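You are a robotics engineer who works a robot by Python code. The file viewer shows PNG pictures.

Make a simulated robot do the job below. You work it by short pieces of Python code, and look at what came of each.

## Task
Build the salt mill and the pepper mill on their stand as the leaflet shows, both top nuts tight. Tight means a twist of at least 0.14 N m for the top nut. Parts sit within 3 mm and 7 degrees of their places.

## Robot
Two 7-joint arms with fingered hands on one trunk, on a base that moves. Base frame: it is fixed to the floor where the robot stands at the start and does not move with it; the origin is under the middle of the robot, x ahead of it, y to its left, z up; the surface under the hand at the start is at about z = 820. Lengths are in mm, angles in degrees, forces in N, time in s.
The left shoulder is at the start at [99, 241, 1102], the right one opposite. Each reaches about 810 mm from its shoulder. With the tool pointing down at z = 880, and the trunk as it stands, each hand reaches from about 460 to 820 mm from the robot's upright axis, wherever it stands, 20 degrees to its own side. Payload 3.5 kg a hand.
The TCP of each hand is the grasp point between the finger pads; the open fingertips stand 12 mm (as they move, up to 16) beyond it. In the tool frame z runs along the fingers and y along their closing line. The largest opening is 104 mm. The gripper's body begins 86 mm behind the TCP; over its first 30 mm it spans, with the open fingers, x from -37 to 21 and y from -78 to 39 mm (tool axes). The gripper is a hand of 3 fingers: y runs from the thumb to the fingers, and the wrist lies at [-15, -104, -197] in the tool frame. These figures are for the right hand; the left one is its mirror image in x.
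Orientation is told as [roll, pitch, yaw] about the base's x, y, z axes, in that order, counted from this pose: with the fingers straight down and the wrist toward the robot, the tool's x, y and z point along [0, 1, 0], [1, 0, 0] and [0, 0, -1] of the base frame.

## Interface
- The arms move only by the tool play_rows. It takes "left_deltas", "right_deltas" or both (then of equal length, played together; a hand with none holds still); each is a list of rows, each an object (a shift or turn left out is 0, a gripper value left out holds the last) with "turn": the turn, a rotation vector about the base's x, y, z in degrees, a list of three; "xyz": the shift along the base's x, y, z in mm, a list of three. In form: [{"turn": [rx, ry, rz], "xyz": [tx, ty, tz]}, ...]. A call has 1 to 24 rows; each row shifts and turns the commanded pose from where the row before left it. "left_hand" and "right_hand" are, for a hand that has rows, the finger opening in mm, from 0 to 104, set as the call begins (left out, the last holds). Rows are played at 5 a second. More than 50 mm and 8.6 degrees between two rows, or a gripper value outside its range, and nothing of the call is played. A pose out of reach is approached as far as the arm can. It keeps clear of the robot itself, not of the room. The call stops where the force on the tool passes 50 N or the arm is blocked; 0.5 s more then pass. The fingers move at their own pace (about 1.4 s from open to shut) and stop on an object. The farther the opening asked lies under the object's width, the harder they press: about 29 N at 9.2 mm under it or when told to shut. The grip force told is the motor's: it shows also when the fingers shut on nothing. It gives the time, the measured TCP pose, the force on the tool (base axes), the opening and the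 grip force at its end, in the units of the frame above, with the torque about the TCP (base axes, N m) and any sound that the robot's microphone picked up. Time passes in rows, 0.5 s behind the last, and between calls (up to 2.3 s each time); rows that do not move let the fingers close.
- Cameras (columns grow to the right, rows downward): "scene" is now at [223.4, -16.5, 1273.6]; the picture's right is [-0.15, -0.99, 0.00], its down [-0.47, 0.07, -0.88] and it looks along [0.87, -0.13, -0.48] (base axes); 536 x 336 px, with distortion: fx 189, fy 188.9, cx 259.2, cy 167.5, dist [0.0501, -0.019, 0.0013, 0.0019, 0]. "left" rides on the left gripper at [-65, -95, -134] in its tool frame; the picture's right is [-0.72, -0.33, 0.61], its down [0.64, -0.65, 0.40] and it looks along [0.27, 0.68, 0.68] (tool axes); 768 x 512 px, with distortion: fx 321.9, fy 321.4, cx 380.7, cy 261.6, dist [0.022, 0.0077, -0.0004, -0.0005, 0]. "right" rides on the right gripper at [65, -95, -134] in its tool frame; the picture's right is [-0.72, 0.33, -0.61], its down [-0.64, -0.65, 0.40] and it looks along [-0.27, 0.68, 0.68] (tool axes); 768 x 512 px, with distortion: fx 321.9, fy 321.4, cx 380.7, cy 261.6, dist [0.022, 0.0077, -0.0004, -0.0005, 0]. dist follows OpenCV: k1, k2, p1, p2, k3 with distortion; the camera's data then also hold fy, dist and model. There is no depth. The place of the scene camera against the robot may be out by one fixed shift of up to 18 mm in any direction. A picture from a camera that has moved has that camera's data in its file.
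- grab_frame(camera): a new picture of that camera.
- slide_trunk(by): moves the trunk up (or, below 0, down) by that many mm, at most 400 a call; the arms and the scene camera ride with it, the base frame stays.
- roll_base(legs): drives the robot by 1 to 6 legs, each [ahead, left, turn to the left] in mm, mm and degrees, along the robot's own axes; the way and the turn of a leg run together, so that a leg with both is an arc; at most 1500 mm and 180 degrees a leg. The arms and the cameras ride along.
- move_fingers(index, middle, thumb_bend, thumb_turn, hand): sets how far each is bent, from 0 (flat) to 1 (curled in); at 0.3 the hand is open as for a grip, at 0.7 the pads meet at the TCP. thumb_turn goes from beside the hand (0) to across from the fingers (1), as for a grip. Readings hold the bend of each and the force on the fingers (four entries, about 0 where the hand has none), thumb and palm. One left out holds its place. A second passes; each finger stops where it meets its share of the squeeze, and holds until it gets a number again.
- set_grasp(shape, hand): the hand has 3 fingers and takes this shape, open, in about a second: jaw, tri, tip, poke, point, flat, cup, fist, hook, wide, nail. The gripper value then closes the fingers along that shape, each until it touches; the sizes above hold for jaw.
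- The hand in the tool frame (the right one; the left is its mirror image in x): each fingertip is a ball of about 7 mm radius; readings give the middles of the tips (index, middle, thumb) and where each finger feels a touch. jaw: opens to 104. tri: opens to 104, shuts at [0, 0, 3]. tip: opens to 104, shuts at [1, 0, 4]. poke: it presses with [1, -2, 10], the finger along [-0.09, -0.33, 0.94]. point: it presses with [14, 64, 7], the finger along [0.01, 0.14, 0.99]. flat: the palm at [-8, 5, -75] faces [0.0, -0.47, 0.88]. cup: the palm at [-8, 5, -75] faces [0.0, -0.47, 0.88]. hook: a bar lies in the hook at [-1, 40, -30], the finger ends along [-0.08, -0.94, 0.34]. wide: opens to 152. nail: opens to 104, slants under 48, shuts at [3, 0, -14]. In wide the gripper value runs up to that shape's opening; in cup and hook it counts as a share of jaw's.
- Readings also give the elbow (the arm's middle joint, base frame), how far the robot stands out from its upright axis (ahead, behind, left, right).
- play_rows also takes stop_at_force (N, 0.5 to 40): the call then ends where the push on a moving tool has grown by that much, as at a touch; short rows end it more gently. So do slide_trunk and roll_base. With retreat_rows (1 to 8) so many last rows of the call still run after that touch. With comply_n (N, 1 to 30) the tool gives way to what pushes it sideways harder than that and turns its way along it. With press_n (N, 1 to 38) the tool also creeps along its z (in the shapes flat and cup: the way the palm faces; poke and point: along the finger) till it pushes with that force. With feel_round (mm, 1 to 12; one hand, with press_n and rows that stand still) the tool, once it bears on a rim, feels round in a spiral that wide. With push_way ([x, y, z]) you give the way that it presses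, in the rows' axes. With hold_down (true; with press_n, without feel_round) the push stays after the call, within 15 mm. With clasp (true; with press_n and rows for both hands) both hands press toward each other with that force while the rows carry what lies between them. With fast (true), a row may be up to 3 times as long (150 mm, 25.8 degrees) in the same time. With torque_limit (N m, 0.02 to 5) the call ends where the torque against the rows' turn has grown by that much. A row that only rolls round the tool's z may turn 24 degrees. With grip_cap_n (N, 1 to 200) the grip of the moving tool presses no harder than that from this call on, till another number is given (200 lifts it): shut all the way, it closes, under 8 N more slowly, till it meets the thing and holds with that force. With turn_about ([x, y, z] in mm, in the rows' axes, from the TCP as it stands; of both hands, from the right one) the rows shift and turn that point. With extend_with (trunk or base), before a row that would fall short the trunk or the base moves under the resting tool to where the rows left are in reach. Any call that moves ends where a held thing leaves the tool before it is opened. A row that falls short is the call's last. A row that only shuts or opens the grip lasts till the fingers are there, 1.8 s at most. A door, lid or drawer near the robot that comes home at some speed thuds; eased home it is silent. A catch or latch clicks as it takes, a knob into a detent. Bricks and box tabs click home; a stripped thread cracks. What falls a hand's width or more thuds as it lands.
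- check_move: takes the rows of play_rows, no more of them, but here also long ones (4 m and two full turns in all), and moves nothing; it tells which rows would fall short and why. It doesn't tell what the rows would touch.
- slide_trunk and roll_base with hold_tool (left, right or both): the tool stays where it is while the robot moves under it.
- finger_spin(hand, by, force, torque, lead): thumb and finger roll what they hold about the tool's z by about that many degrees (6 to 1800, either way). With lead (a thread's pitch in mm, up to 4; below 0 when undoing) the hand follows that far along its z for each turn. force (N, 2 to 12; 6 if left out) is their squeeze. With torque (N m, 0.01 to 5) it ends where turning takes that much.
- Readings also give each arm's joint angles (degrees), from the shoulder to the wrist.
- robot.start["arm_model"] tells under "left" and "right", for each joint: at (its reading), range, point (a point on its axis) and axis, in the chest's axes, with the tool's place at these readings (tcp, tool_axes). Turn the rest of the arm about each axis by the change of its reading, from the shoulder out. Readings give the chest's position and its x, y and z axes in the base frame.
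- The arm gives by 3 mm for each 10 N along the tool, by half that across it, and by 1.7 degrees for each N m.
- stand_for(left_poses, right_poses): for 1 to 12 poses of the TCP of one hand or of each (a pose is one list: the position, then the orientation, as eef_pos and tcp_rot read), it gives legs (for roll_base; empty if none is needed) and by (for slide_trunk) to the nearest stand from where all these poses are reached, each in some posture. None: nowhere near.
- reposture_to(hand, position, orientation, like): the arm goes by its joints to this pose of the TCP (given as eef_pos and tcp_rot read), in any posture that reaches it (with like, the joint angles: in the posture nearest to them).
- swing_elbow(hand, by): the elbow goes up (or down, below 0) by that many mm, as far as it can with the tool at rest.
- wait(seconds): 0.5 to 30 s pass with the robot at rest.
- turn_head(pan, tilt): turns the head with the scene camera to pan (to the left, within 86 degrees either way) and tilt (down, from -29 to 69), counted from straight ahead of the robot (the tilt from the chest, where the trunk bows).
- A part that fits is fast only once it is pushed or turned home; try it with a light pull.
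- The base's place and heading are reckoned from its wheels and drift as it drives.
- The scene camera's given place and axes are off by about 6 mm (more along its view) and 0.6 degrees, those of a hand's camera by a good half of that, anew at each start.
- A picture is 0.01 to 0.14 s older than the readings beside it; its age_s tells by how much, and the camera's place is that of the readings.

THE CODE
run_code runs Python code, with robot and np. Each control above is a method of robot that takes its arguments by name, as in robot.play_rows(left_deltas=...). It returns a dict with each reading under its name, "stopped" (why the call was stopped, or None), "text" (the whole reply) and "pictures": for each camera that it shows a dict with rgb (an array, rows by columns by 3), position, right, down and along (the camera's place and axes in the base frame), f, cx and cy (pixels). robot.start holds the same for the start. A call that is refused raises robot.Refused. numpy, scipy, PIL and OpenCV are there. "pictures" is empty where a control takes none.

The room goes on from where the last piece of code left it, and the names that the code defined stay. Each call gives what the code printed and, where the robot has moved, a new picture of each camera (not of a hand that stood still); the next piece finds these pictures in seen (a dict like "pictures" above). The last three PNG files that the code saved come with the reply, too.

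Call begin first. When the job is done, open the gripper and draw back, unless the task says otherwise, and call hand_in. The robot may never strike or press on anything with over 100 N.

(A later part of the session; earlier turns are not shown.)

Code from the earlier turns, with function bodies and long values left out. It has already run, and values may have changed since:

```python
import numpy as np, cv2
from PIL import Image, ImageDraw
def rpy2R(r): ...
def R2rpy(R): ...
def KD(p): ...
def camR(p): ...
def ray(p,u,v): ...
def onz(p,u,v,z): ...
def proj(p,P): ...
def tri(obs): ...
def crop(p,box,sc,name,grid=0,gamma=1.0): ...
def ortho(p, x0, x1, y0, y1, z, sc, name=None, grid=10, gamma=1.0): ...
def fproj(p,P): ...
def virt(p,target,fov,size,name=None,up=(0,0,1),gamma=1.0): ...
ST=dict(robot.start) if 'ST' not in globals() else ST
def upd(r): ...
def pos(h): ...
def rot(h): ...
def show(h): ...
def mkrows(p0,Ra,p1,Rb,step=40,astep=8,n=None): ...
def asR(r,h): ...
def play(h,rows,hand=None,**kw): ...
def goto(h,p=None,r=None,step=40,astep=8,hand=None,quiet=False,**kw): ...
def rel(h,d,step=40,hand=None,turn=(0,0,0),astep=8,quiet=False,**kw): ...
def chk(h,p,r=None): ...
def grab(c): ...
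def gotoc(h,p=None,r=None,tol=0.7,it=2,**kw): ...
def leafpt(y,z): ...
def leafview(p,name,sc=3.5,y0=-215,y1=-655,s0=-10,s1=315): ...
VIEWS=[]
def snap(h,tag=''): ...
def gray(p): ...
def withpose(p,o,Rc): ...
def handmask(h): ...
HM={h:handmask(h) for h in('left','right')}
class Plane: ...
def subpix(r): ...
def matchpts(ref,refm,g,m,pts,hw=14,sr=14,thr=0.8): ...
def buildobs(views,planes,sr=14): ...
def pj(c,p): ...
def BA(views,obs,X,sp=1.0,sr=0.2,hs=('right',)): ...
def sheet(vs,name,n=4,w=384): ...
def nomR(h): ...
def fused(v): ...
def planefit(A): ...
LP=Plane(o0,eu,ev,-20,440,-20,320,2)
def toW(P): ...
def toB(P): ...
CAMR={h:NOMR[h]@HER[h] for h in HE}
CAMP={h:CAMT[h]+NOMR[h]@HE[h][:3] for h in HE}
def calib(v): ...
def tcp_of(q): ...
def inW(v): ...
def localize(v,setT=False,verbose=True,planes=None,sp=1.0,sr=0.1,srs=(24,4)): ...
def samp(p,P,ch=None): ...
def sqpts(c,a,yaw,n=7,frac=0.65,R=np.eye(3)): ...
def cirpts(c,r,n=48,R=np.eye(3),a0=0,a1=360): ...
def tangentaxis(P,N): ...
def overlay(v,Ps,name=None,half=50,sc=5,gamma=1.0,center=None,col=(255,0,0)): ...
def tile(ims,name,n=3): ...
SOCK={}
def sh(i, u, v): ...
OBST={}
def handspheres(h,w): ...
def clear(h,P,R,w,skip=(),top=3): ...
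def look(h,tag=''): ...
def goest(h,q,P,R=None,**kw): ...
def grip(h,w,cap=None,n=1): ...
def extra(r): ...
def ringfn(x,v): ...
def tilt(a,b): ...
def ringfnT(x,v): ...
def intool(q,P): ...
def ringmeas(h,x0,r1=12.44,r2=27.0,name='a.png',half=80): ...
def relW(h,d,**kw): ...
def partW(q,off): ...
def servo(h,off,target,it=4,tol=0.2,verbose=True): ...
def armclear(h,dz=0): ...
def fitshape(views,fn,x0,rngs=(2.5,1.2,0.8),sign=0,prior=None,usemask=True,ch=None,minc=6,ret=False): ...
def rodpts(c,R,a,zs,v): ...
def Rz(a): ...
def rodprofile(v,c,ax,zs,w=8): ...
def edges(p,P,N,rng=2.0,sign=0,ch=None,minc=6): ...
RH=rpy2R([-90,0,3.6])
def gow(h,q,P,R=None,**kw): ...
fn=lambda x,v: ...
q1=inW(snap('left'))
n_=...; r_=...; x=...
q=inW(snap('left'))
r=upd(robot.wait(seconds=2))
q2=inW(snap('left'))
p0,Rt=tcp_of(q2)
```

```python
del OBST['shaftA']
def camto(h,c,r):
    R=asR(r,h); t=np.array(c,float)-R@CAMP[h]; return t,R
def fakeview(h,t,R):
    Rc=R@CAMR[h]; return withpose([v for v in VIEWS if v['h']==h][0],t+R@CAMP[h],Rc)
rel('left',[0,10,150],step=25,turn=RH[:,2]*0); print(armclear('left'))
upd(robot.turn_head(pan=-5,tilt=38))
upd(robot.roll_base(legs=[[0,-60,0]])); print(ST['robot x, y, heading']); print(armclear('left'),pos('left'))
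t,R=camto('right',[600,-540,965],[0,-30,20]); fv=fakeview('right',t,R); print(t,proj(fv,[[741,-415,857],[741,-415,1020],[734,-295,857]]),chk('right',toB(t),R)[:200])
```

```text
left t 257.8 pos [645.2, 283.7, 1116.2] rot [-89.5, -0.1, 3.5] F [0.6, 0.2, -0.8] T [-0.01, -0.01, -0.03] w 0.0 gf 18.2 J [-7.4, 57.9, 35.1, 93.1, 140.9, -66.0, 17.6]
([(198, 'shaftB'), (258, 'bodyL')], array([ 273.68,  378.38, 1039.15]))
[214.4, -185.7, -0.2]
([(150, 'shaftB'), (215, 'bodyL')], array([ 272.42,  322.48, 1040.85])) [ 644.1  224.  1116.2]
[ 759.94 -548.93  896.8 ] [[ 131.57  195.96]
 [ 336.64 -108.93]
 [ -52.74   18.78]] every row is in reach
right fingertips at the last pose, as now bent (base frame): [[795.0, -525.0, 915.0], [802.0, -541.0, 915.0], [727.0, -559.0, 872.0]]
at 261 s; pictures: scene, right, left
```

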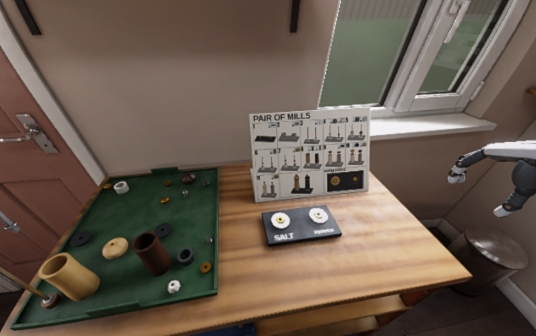

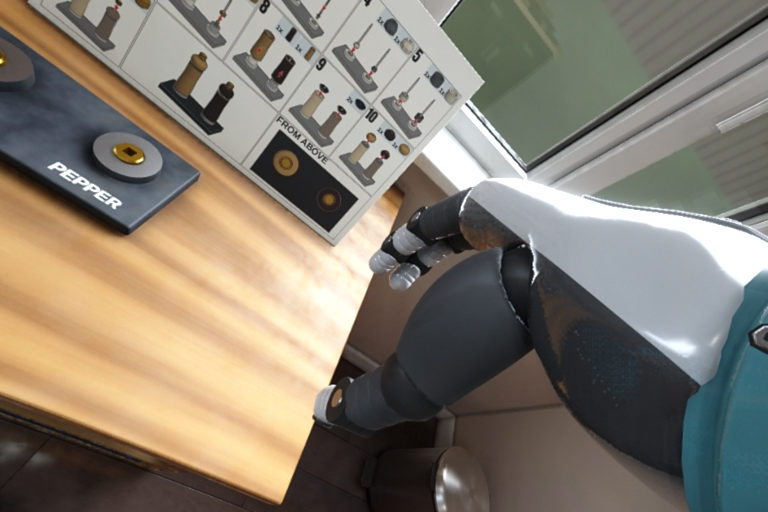

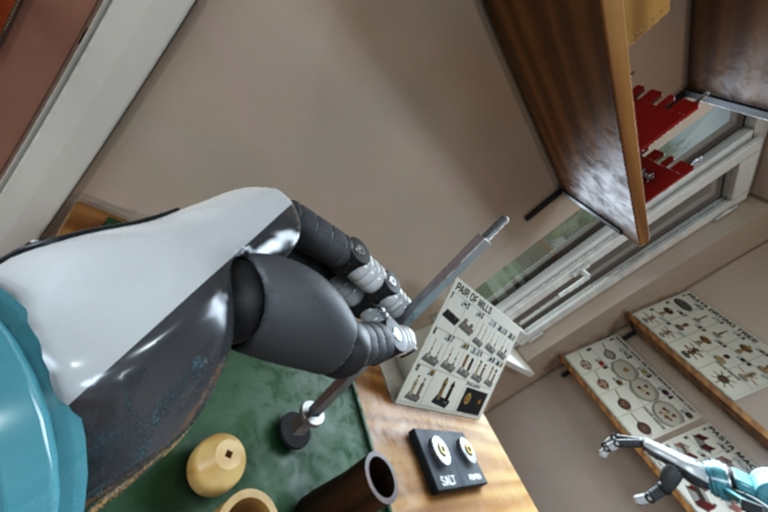

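```python
DT={h:cv2.distanceTransform(HM[h],cv2.DIST_L2,3) for h in HM}
NL=np.cross(LP.eu,LP.ev)
def leafdist(C):
    d=C-LP.o; u=d@LP.eu; v=d@LP.ev; w=d@NL
    return np.sqrt((u-np.clip(u,0,425))**2+(v-np.clip(v,0,305))**2+w**2)
def findview(h,c,pts,keep=[],r0=(0,-30,20),n=3,w=6):
    out=[];S=handspheres(h,w); fv0=[v for v in VIEWS if v['h']==h][0]
    lp=LP.P(LP.pts[:,0],LP.pts[:,1])
    for ro in range(-45,46,15):
      for pi in range(-60,21,10):
        for ya in range(-80,81,10):
            t,R=camto(h,c,[ro,pi,ya]); C=t+S[:,:3]@R.T
            if (C[:,2]-S[:,3]).min()<865 or (leafdist(C)-S[:,3]).min()<30: continue
            if any((np.hypot(np.maximum(np.hypot(C[:,0]-x,C[:,1]-y),0),np.maximum(C[:,2]-zt,0))-S[:,3]).min()<r for x,y,r,zt in keep): continue
            fv=fakeview(h,t,R); uv=fproj(fv,np.array(pts,float)).round().astype(int)
            if uv.min()<0 or uv[:,0].max()>767 or uv[:,1].max()>511: continue
            m=DT[h][uv[:,1],uv[:,0]].min()
            ul=np.clip(fproj(fv,lp).round().astype(int),0,[767,511]); nlf=(HM[h][ul[:,1],ul[:,0]]>0).mean()
            out.append((min(m,60)+40*min(nlf,.6)-0.25*np.linalg.norm(np.array([ro,pi,ya])-r0),m,round(nlf,2),[ro,pi,ya],t))
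    out.sort(key=lambda a:-a[0]); return out[:n]
for o_ in findview('right',[590,-550,985],[[741,-415,857],[741,-415,940],[741,-415,1030]],keep=[(741,-415,60,1040)]): print(o_,chk('right',toB(o_[4]),o_[3])[:80])
```

```text
(np.float64(78.86384742252395), np.float32(63.98506), np.float64(0.58), [15, -40, 20], array([ 753.62, -518.76,  934.35])) every row is in reach
right fingertips at the last pose, as now bent (base frame
(np.float64(78.59586689890838), np.float32(59.210052), np.float64(0.57), [0, -40, 30], array([ 757.38, -526.22,  943.4 ])) every row is in reach
right fingertips at the last pose, as now bent (base frame
(np.float64(77.42041198501873), np.float32(89.77), np.float64(0.59), [15, -50, 20], array([ 759.54, -516.61,  963.68])) every row is in reach
right fingertips at the last pose, as now bent (base frame
at 261 s; pictures: scene
```

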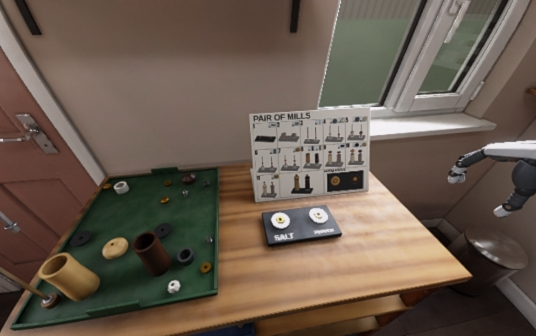

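```python
OBST['ringS']=(734,-295.5,27,857);OBST['ringP']=(741.5,-415.2,27,857)
goto('right',toB([700,-560,1010]),[0,-30,20],hand=4,quiet=True)
goto('right',toB([757,-526,943]),[0,-40,30],quiet=True)
qr=localize(snap('right'),setT=True,sp=4,sr=1)
RI=rpy2R([-90,-9,3.6])
print(clear('left',[741.5,-412,931],RI,6))
print(chk('left',toB([700,-100,1110]),RI)[:200])
goto('left',toB([700,-100,1110]),RI); print(armclear('left'))
print(chk('left',toB([741,-412,931]),RI)[:300])
```

```text
loc right n 146 med 0.05 d [-1.87  0.64 -0.55 -0.06  0.02  0.03]
[(20.7, 'ringS', 20), (58.6, 'ringP', 1), (83.5, 'washA', 21)]
every row is in reach
left fingertips at the last pose, as now bent (base frame): [[710.0, -104.0, 1119.0], [710.0, -105.0, 1103.0], [695.0, -105.0, 1110.0]]
left t 269.5 pos [702.3, -100.2, 1108.7] rot [-90.0, -9.0, 3.4] F [0.2, 0.1, -0.6] T [-0.03, -0.01, 0.0] w 0.0 gf 18.1 J [59.3, 63.2, -68.0, 123.7, 116.8, 10.7, 34.8]
([(72, 'shaftB'), (97, 'bodyD')], array([ 417.22,  309.63, 1094.53]))
every row is in reach
left fingertips at the last pose, as now bent (base frame): [[752.0, -417.0, 941.0], [752.0, -417.0, 925.0], [737.0, -418.0, 932.0]]
at 269 s; pictures: scene, right, left
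```

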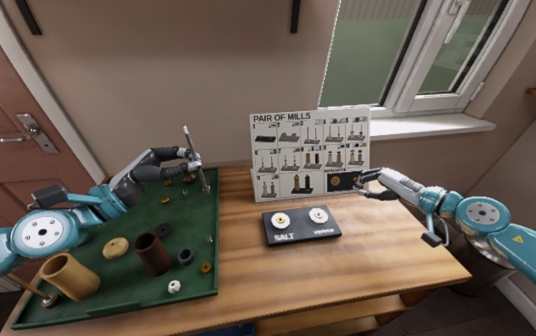

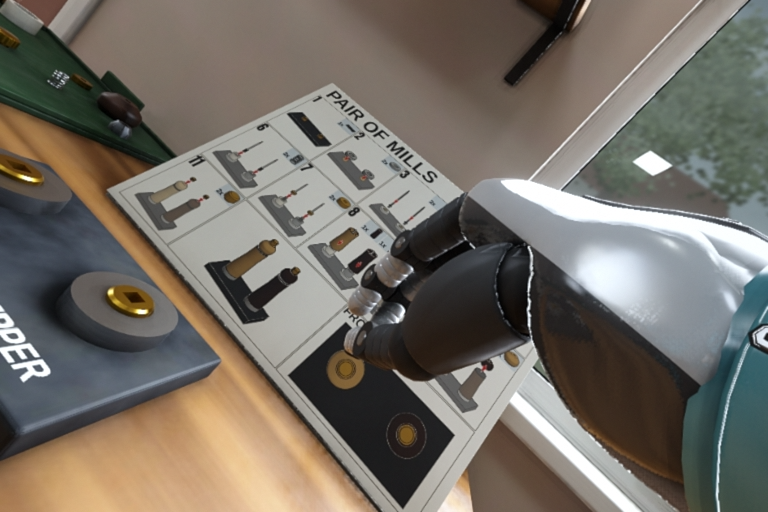

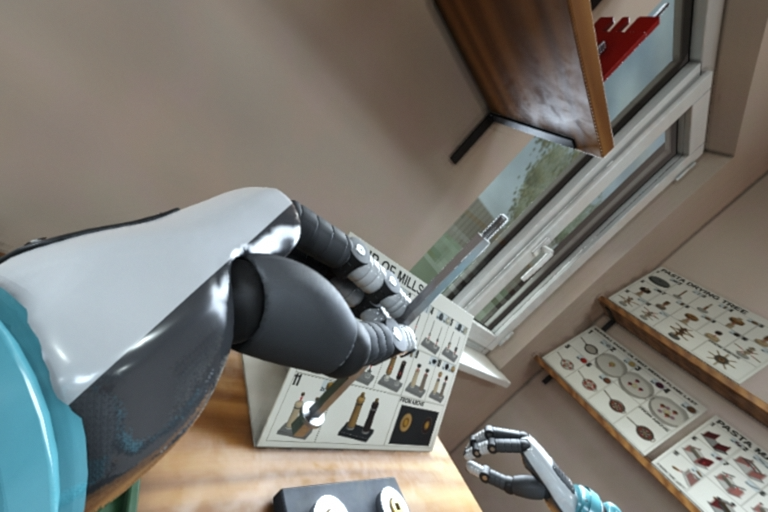

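```python
goto('left',toB([741,-412,1060]),RI,step=35); print(armclear('left',-100))
goto('left',toB([741,-412,1000]),RI,step=20); print(armclear('left',-70))
goto('left',toB([741,-412,965]),RI,step=15); print(armclear('left',-35))
def pair(setT=True):
    a=snap('left'); r=robot.grab_frame(camera='right'); b=dict(r['pictures']['right']); b.update(tcp=pos('right'),R=rot('right'),h='right',tag='')
    return localize(a,setT=setT,srs=(10,4)),localize(b,srs=(10,4))
ql,qr=pair()
```

```text
left t 271.9 pos [743.4, -411.7, 1062.9] rot [-90.1, -9.1, 3.7] F [-1.4, -0.2, -0.7] T [0.05, 0.02, 0.01] w 0.0 gf 18.1 J [74.3, 4.4, -90.6, 84.5, 139.5, 33.4, 9.7]
([(23, 'bodyD'), (75, 'washA')], array([ 560.25,   47.03, 1004.13]))
left t 273.1 pos [745.7, -413.6, 998.5] rot [-90.1, -9.0, 3.7] F [-0.1, 0.4, -1.0] T [0.0, 0.0, 0.01] w 0.0 gf 18.4 J [64.4, 1.9, -88.2, 74.9, 120.4, 28.8, 20.3]
([(28, 'bodyD'), (48, 'washA')], array([536.84,  35.55, 980.03]))
left t 274.2 pos [743.6, -413.2, 963.3] rot [-90.1, -9.1, 3.8] F [0.2, 0.4, -0.9] T [-0.01, 0.01, 0.0] w 0.0 gf 18.2 J [61.6, 0.3, -89.7, 69.0, 109.2, 29.2, 30.4]
([(41, 'bodyD'), (53, 'washA')], array([525.13,  28.96, 988.23]))
loc left n 129 med 0.08 d [ 1.96 -0.22 -0.16 -0.01  0.11 -0.12]
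loc right n 122 med 0.05 d [-1.35  0.25  0.43 -0.05  0.02  0.1 ]
at 275 s; pictures: scene, left
```

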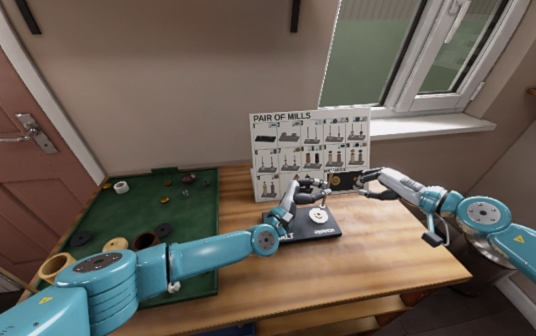

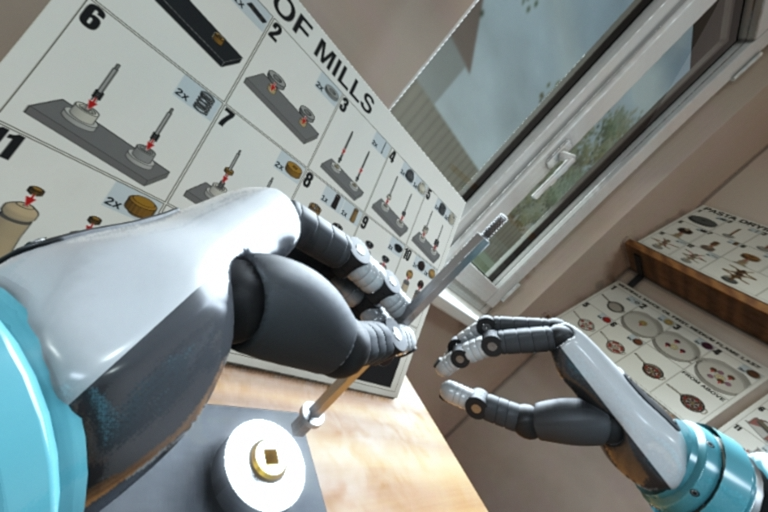

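```python
Image.fromarray(qr['rgb']).save('a.png')
p0,Rt=tcp_of(ql); print(p0)
f=p0+[0,-3.8,-80]
a=virt(ql,f,14,(600,700),gamma=0.8); b=virt(qr,f,14,(600,700),gamma=0.8); tile([a['rgb'],b['rgb']],'b.png')
va,vb=a,b
```

```text
[ 741.99 -413.18  963.07]
at 275 s; pictures: a.png, b.png
```

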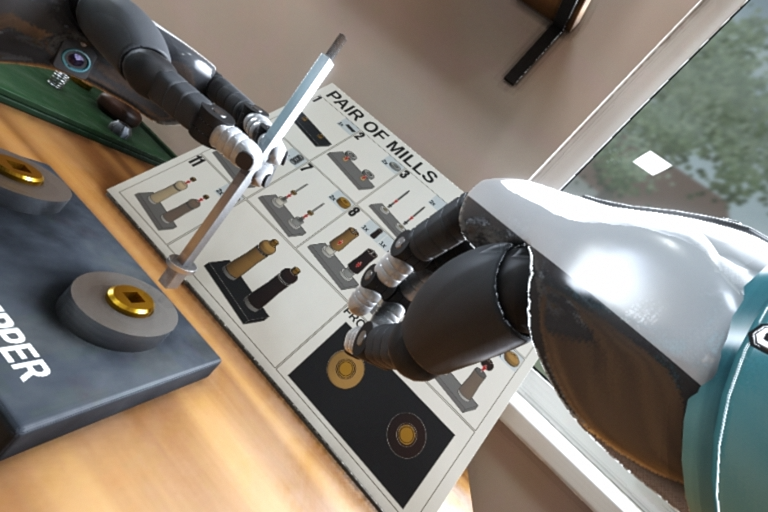

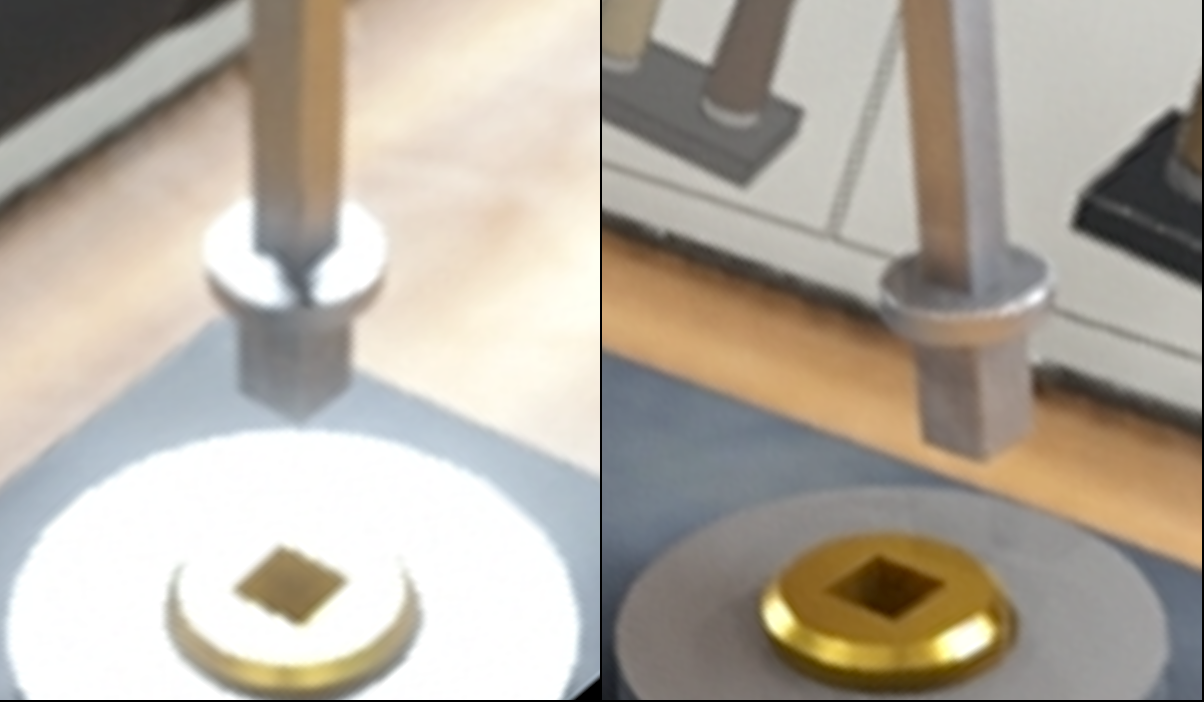

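```python
F,r1=tri([(va,296,392),(vb,375,437)]); Tp,r2=tri([(ql,503,216),(qr,342,36)]); Cc,r3=tri([(va,295,250),(vb,366,280)])
print(F,r1,Tp,r2,Cc,r3,np.linalg.norm(Tp-F),np.linalg.norm(Cc-F))
ax=(Tp-F)/np.linalg.norm(Tp-F)
def shaftfn(x,v,zs=None,hc=15.3):
    # x: foot centre(3), tiltx, tilty, yaw, rod width, foot width
    R=tilt(x[3],x[4])@Rz(x[5]); c=x[:3]
    zs=np.r_[np.linspace(26,50,12),np.linspace(112,152,14)] if zs is None else zs
    a=rodpts(c,R,x[6],zs,v); b=rodpts(c,R,x[7],np.linspace(0.8,5.5,8),v)
    P,N=sqpts(c,x[7],0,n=6,frac=0.7,R=R); ok=((v['position']-P)*N).sum(1)>20
    Tt=np.cross(N,R[:,2]); N2=(N-R[:,2])/2**.5
    return np.vstack([a[0],b[0],P]),np.vstack([a[1],b[1],N2]),np.vstack([a[2],b[2],Tt]),np.r_[a[3],b[3],ok]
def fitshaft(vs,x0,name='a.png',prior=[3,3,3,3,3,10,.2,.2],rngs=(1.5,1,.7)):
    x,r_,n_=fitshape(vs,shaftfn,x0,prior=prior,rngs=rngs,usemask=False,minc=2)
    ims=[]
    for v in vs:
        o_=shaftfn(x,v); ims.append(overlay(v,[o_[0][o_[3]]],half=35,sc=8,center=x[:3]+[0,0,5],gamma=0.8))
    for v in vs:
        o_=shaftfn(x,v); ims.append(overlay(v,[o_[0][o_[3]]],half=70,sc=4,center=x[:3]+tilt(x[3],x[4])[:,2]*140,gamma=0.8))
    if name: tile(ims,name,2)
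    print('shaft',x,r_,n_); return x
xs=fitshaft([ql,qr],list(F)+[np.degrees(-ax[1]),np.degrees(ax[0]),-3,5.8,7.6])
```

```text
[ 746.79 -421.96  873.28] [0.39, 0.39] [ 737.44 -412.43 1043.95] [0.11, 0.11] [ 746.19 -421.27  889.81] [0.17, 0.17] 171.18918224868813 16.552881820771248
shaft [ 747.03 -422.18  873.49   -3.15   -3.24    1.78    5.64    7.58] 0.201 218
at 275 s; pictures: a.png
```

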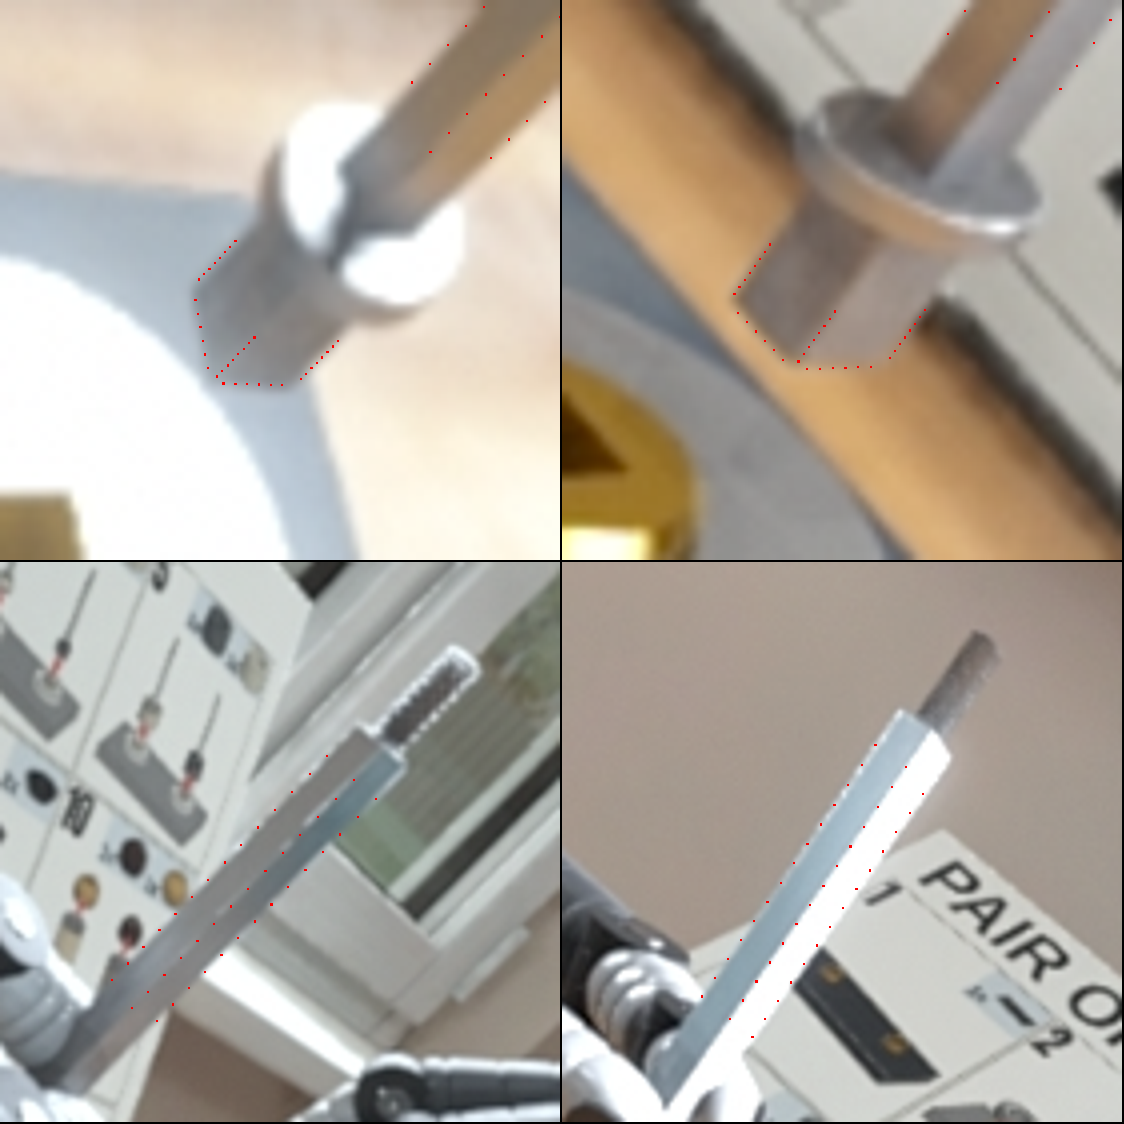

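```python
def movepart(h,q,c,Rp,c1,Rp1,**kw):
    p0,Rt=tcp_of(q); dR=Rp1@Rp.T
    p1=np.array(c1)+dR@(p0-c); kw.setdefault('step',8); kw.setdefault('astep',3)
    return gow(h,q,p1,dR@Rt,**kw)
def shR(x): return tilt(x[3],x[4])@Rz(x[5])
def shpred(x,q_old,q_new):
    p0,R0_=tcp_of(q_old);p1,R1=tcp_of(q_new); dR=R1@R0_.T; c=p1+dR@(x[:3]-p0); R=dR@shR(x); ax=R[:,2]
    tx,ty=np.degrees(-ax[1]),np.degrees(ax[0]); M=tilt(tx,ty).T@R
    return np.r_[c,tx,ty,np.degrees(np.arctan2(M[1,0],M[0,0])),x[6:]]
def pair(setT=True,verbose=False):
    a=snap('left'); r=robot.grab_frame(camera='right'); b=dict(r['pictures']['right']); b.update(tcp=pos('right'),R=rot('right'),h='right',tag='')
    return localize(a,setT=setT,srs=(10,4),verbose=verbose),localize(b,srs=(10,4),verbose=verbose)
S_=SOCK['pepper']
movepart('left',ql,xs[:3],shR(xs),[*S_[:2],861],Rz(3.6))
qo=ql; ql,qr=pair(); xp=shpred(xs,qo,ql); print(xp); xs=fitshaft([ql,qr],xp,rngs=(2.5,1.5,1,.7))
print(xs[:3]-S_[:3])
```

```text
[ 741.38 -414.19  861.3     0.22    0.25    3.39    5.64    7.58]
shaft [ 741.43 -414.28  861.11    0.21    0.28    3.96    5.63    7.4 ] 0.144 214
[-0.08  0.93  4.42]
at 276 s; pictures: scene, left, a.png
```

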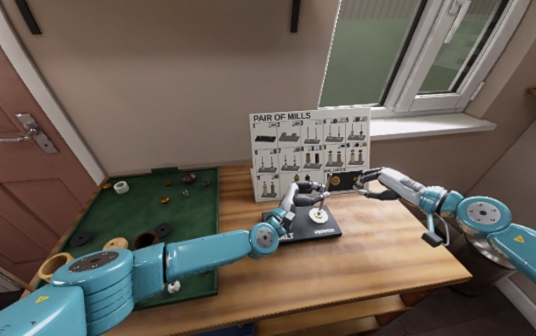

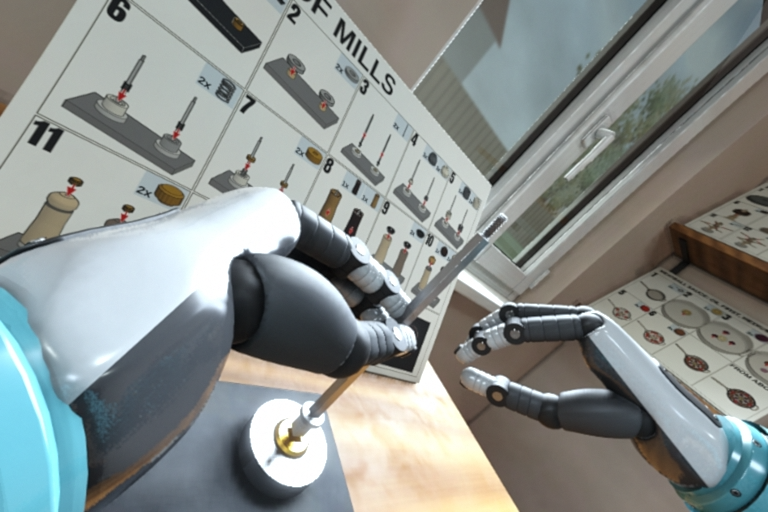

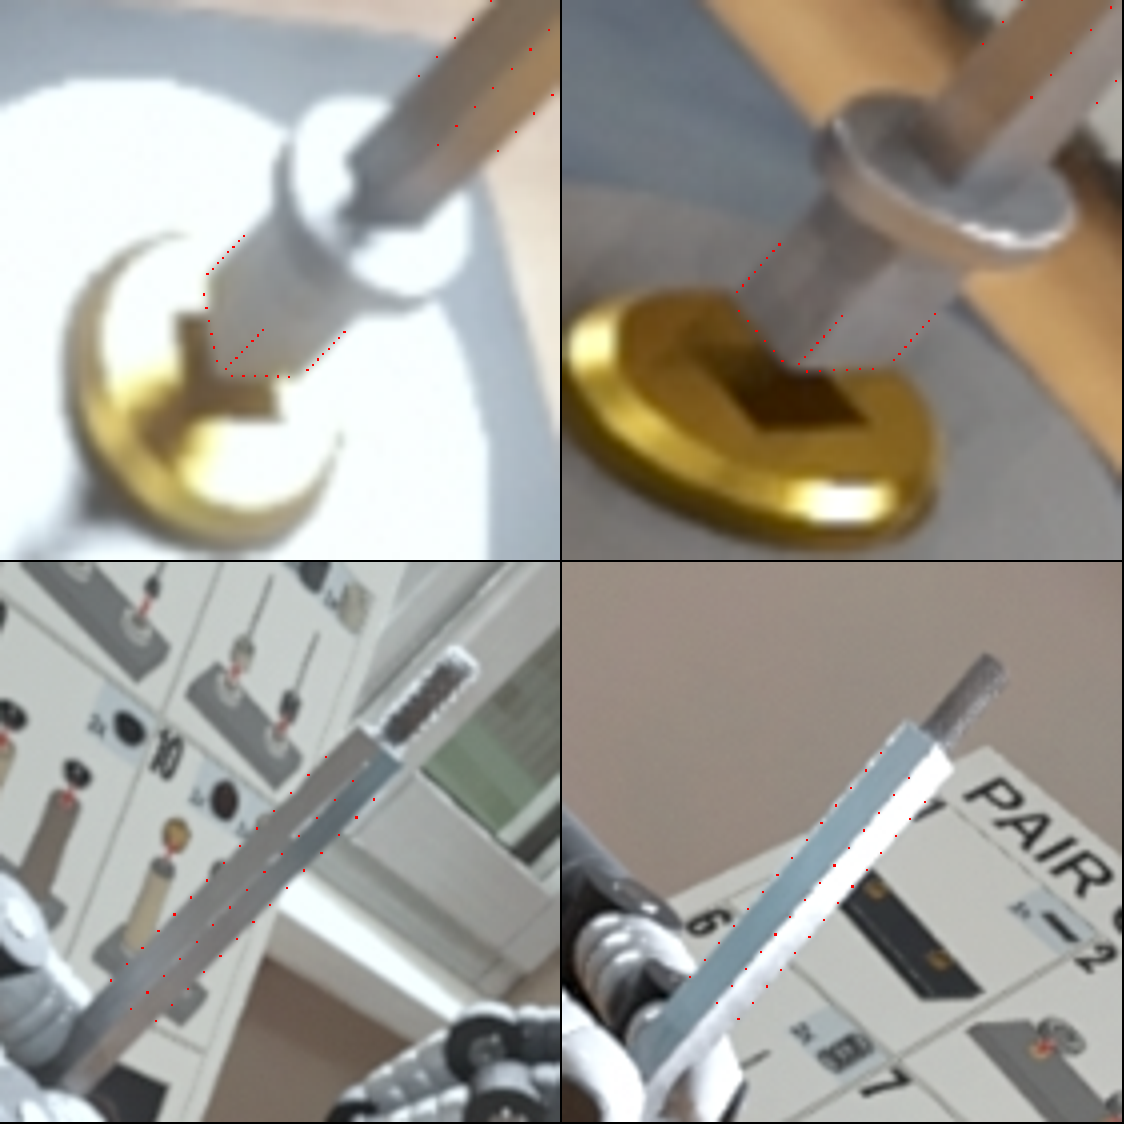

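```python
def meas_shaft(name=None):
    global ql,qr,xs
    qo=ql; ql,qr=pair(); xp=shpred(xs,qo,ql); xs=fitshaft([ql,qr],xp,name=name,rngs=(2,1.2,.7),prior=[2,2,1,2,2,3,.1,.1]); print('   off',xs[:3]-S_[:3],'F',ST['left_force'])
def trim(dz=0,force=None):
    e=S_[:2]-xs[:2]; L=tcp_of(ql)[0][2]-xs[2]; kw={} if force is None else dict(stop_at_force=force)
    if np.hypot(*e)>1.5: return relW('left',[*e,dz],quiet=True,**kw)
    return rel('left',[0,0,dz],turn=[np.degrees(e[1]/L),-np.degrees(e[0]/L),0],quiet=True,step=1,**kw)
trim(-3); meas_shaft()
for i in range(3):
    if np.hypot(*(xs[:2]-S_[:2]))<0.25: break
    trim(0); meas_shaft('a.png')
```

```text
shaft [ 741.04 -415.34  858.99   -0.31    0.34    3.8     5.63    7.41] 0.184 216
   off [-0.47 -0.12  2.3 ] F [0.0, 0.0, -1.1]
shaft [ 741.87 -415.41  858.86   -0.36   -0.18    3.7     5.63    7.45] 0.189 217
   off [ 0.35 -0.2   2.17] F [0.0, 0.7, -0.2]
shaft [ 741.89 -415.4   858.92   -0.32   -0.18    3.59    5.62    7.44] 0.175 215
   off [ 0.38 -0.18  2.23] F [-0.3, 0.8, -0.8]
shaft [ 741.07 -415.37  858.86   -0.31    0.32    3.98    5.63    7.45] 0.199 214
   off [-0.44 -0.16  2.17] F [-0.5, 0.1, 0.4]
at 280 s; pictures: scene, a.png
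```

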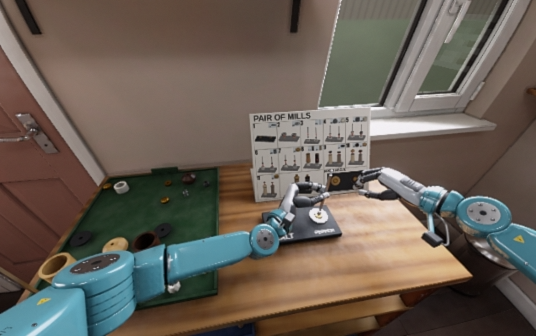

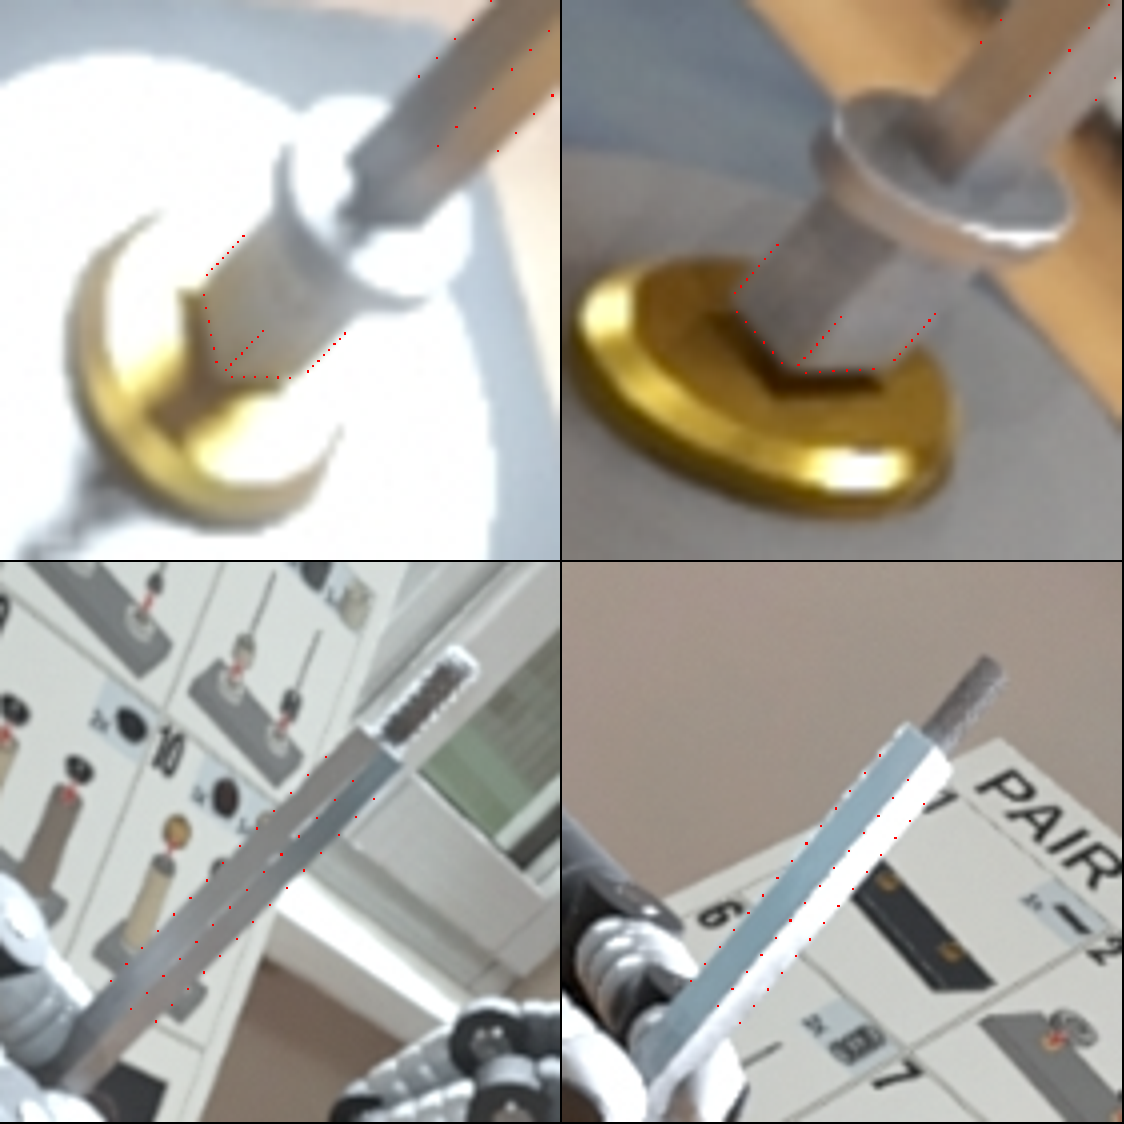

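```python
r=rel('left',[0,0,-6],step=1,stop_at_force=2.5); meas_shaft('a.png')
```

```text
left t 281.5 pos [742.1, -410.7, 943.5] rot [-86.9, -5.6, 4.9] F [-0.4, 0.3, -0.6] T [-0.02, 0.0, -0.01] w 0.0 gf 17.4 J [60.6, 0.8, -89.7, 70.6, 119.5, 28.8, 20.8]
shaft [ 741.35 -415.29  851.89   -0.3     0.01    3.34    5.63    7.39] 0.145 189
   off [-0.16 -0.08 -4.8 ] F [0.4, 0.1, -1.7]
at 282 s; pictures: scene, left, a.png
```

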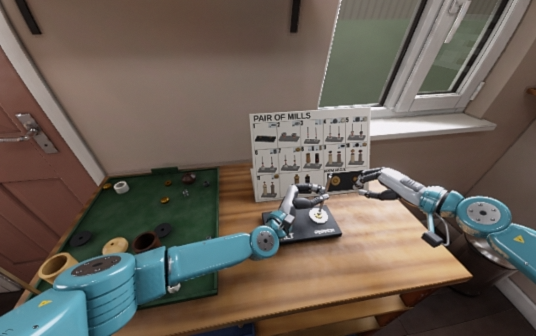

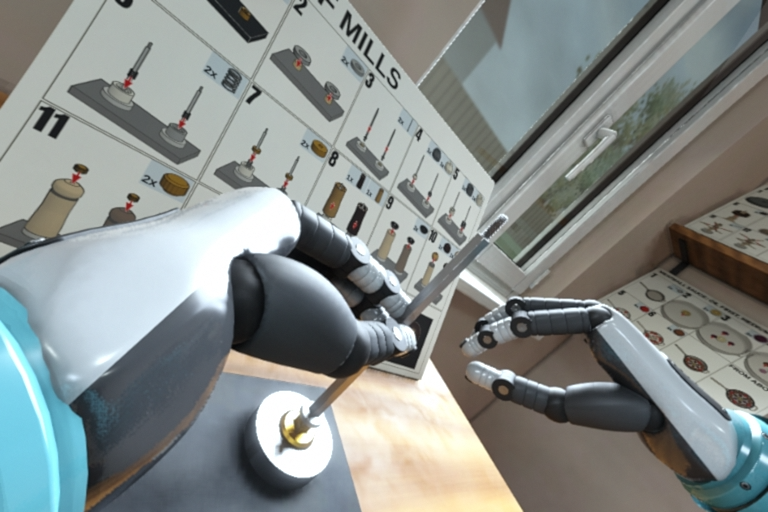

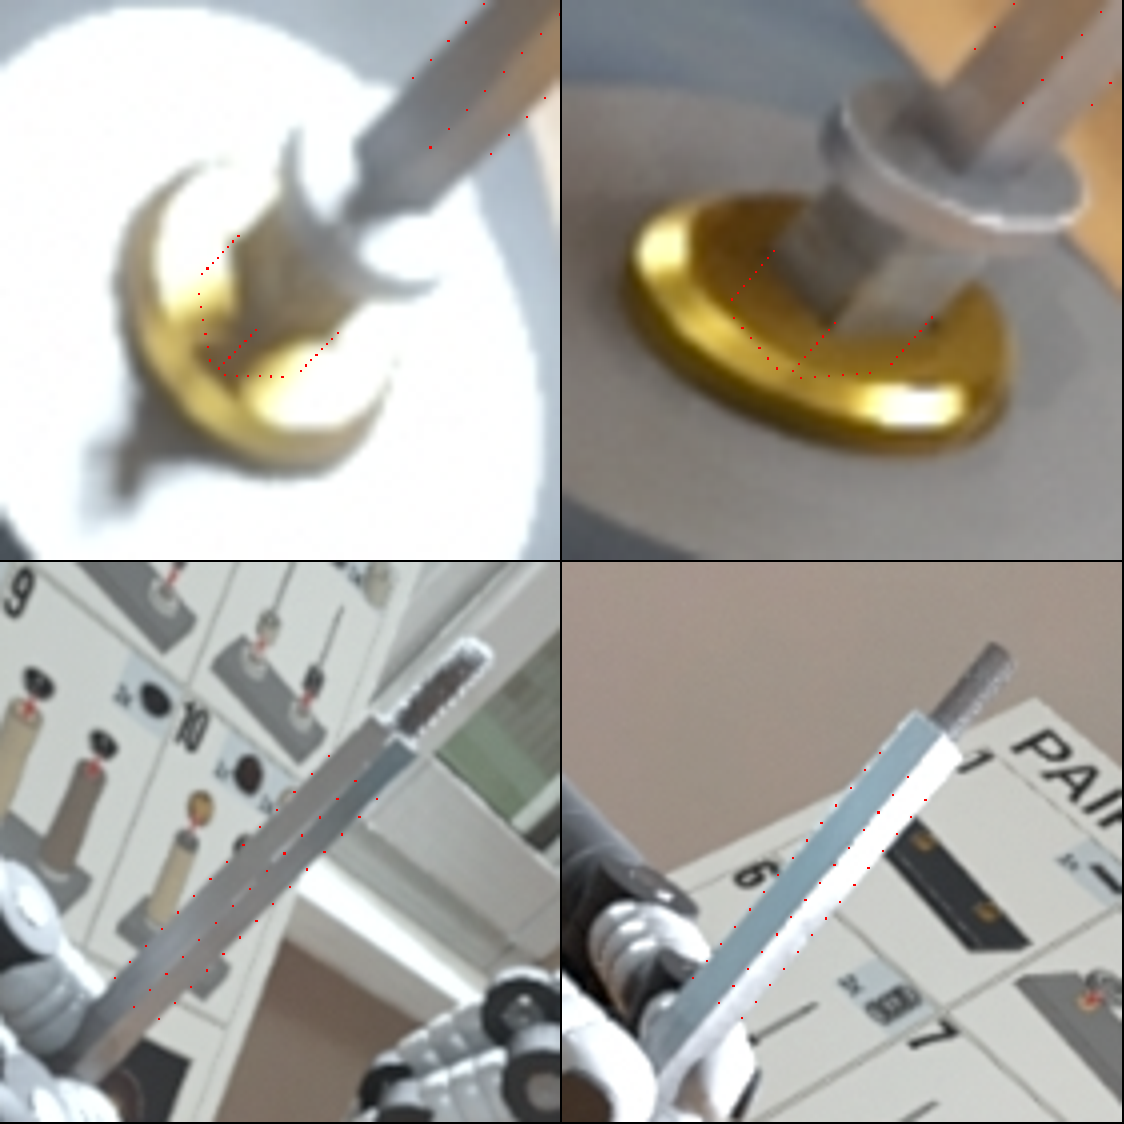

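```python
r=rel('left',[0,0,-13],step=1,stop_at_force=5); print(extra(r))
ql,qr=pair(); print(tcp_of(ql)[0],ST['left_force'])
a=virt(ql,S_[:3],14,(600,600),gamma=0.8); b=virt(qr,S_[:3],14,(600,600),gamma=0.8); tile([a['rgb'],b['rgb']],'b.png')
```

```text
left t 285.1 pos [743.7, -412.0, 931.6] rot [-87.2, -5.8, 5.1] F [1.0, 0.2, 4.0] T [-0.04, -0.1, -0.01] w 0.0 gf 17.9 J [59.2, -0.2, -89.4, 67.5, 114.0, 28.3, 25.3]
['left_touch: [[-10.2, 4.4, 4.0], [14.0, 2.5, 4.6], [-2.0, -3.0, 4.1]]', "left joints allow a turn about the tool's z of: [40.0, -30.0]"]
[ 741.49 -411.14  931.12] [-0.1, 0.2, 2.4]
at 286 s; pictures: scene, left, b.png
```

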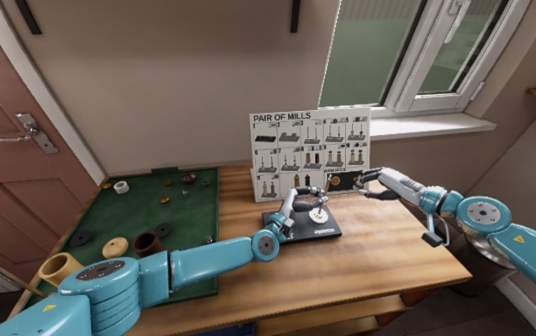

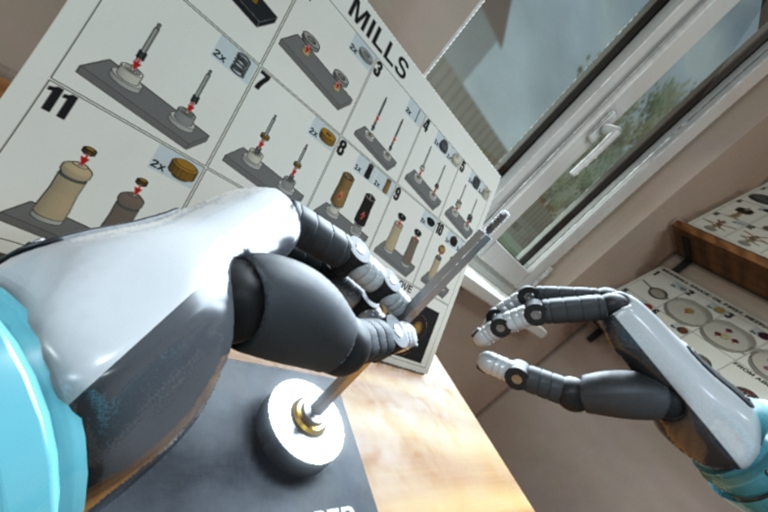

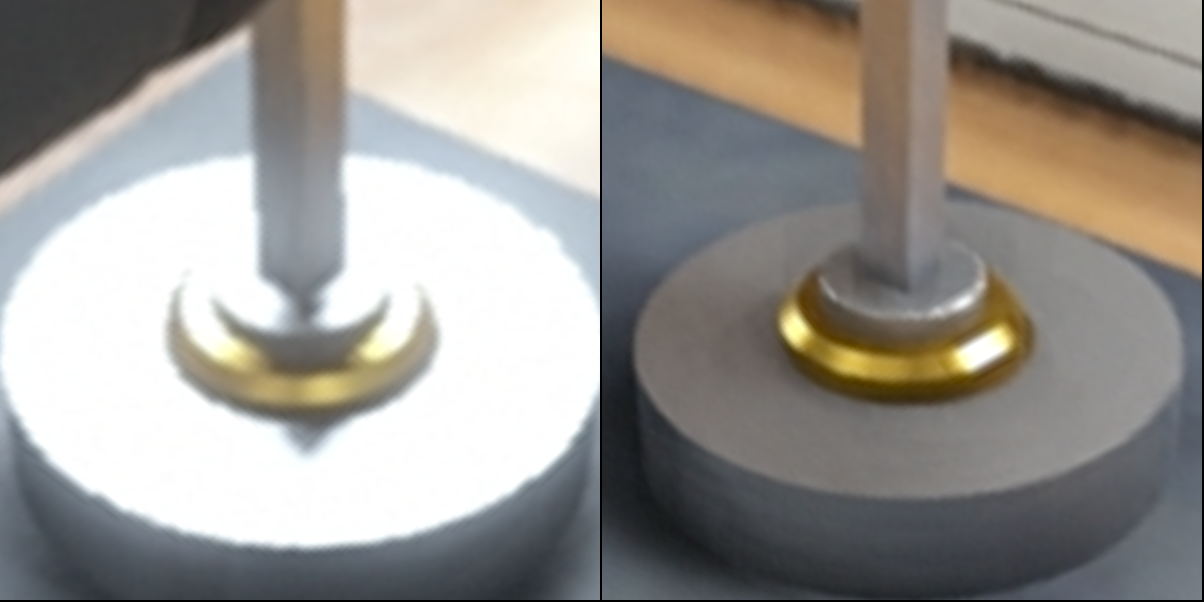

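```python
rel('left',[0,0,1],quiet=True); r=grip('left',36,n=3); print(extra(r))
rel('left',-45*rot('left')[:,2]+[0,0,10],step=10)
ql,qr=pair()
def standing(vs,k,name='a.png',zs=None,x0=None):
    S=SOCK[k]; zs=np.linspace(15,140,40) if zs is None else zs
    fn=lambda x,v: rodpts(np.array([x[0],x[1],S[2]]),tilt(x[2],x[3])@Rz(x[4]),x[5],zs,v)
    x,r_,n_=fitshape(vs,fn,[S[0],S[1],0,0,3.6,5.7] if x0 is None else x0,prior=[.5,.5,2,2,3,.2],rngs=(3,2,1,.7),usemask=False,minc=2)
    top=np.array([x[0],x[1],S[2]])+tilt(x[2],x[3])[:,2]*157.5; print(k,x,r_,n_,'top',top)
    if name: tile([overlay(v,[fn(x,v)[0][fn(x,v)[3]]],half=170,sc=2) for v in vs],name)
    return x,top
standing([ql,qr],'pepper');
```

```text
grip 36.5 gf 0.0 ff [0.0, 0.0, 0.0, 0.1, 0.1, 0.0] F [0.8, -0.9, 0.5] [[-9.5, 25.8, 3.6], [9.4, 26.3, 4.2], [-0.7, -25.7, 2.8]]
['left_mean force: [0.11, 0.02, 0.58]', 'right_mean force: [-0.06, 0.11, -0.12]', "left joints allow a turn about the tool's z of: [40.0, -30.0]"]
left t 289.4 pos [740.6, -365.5, 943.9] rot [-86.9, -5.6, 5.0] F [-0.5, -0.2, 0.3] T [0.03, 0.03, -0.01] w 36.5 gf 0.1 J [59.7, 9.4, -88.9, 79.8, 120.2, 28.8, 19.0]
pepper [ 741.52 -415.17    0.07   -0.04    3.48    5.68] 0.136 205 top [ 741.42 -415.35 1014.19]
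at 290 s; pictures: scene, left, a.png
```

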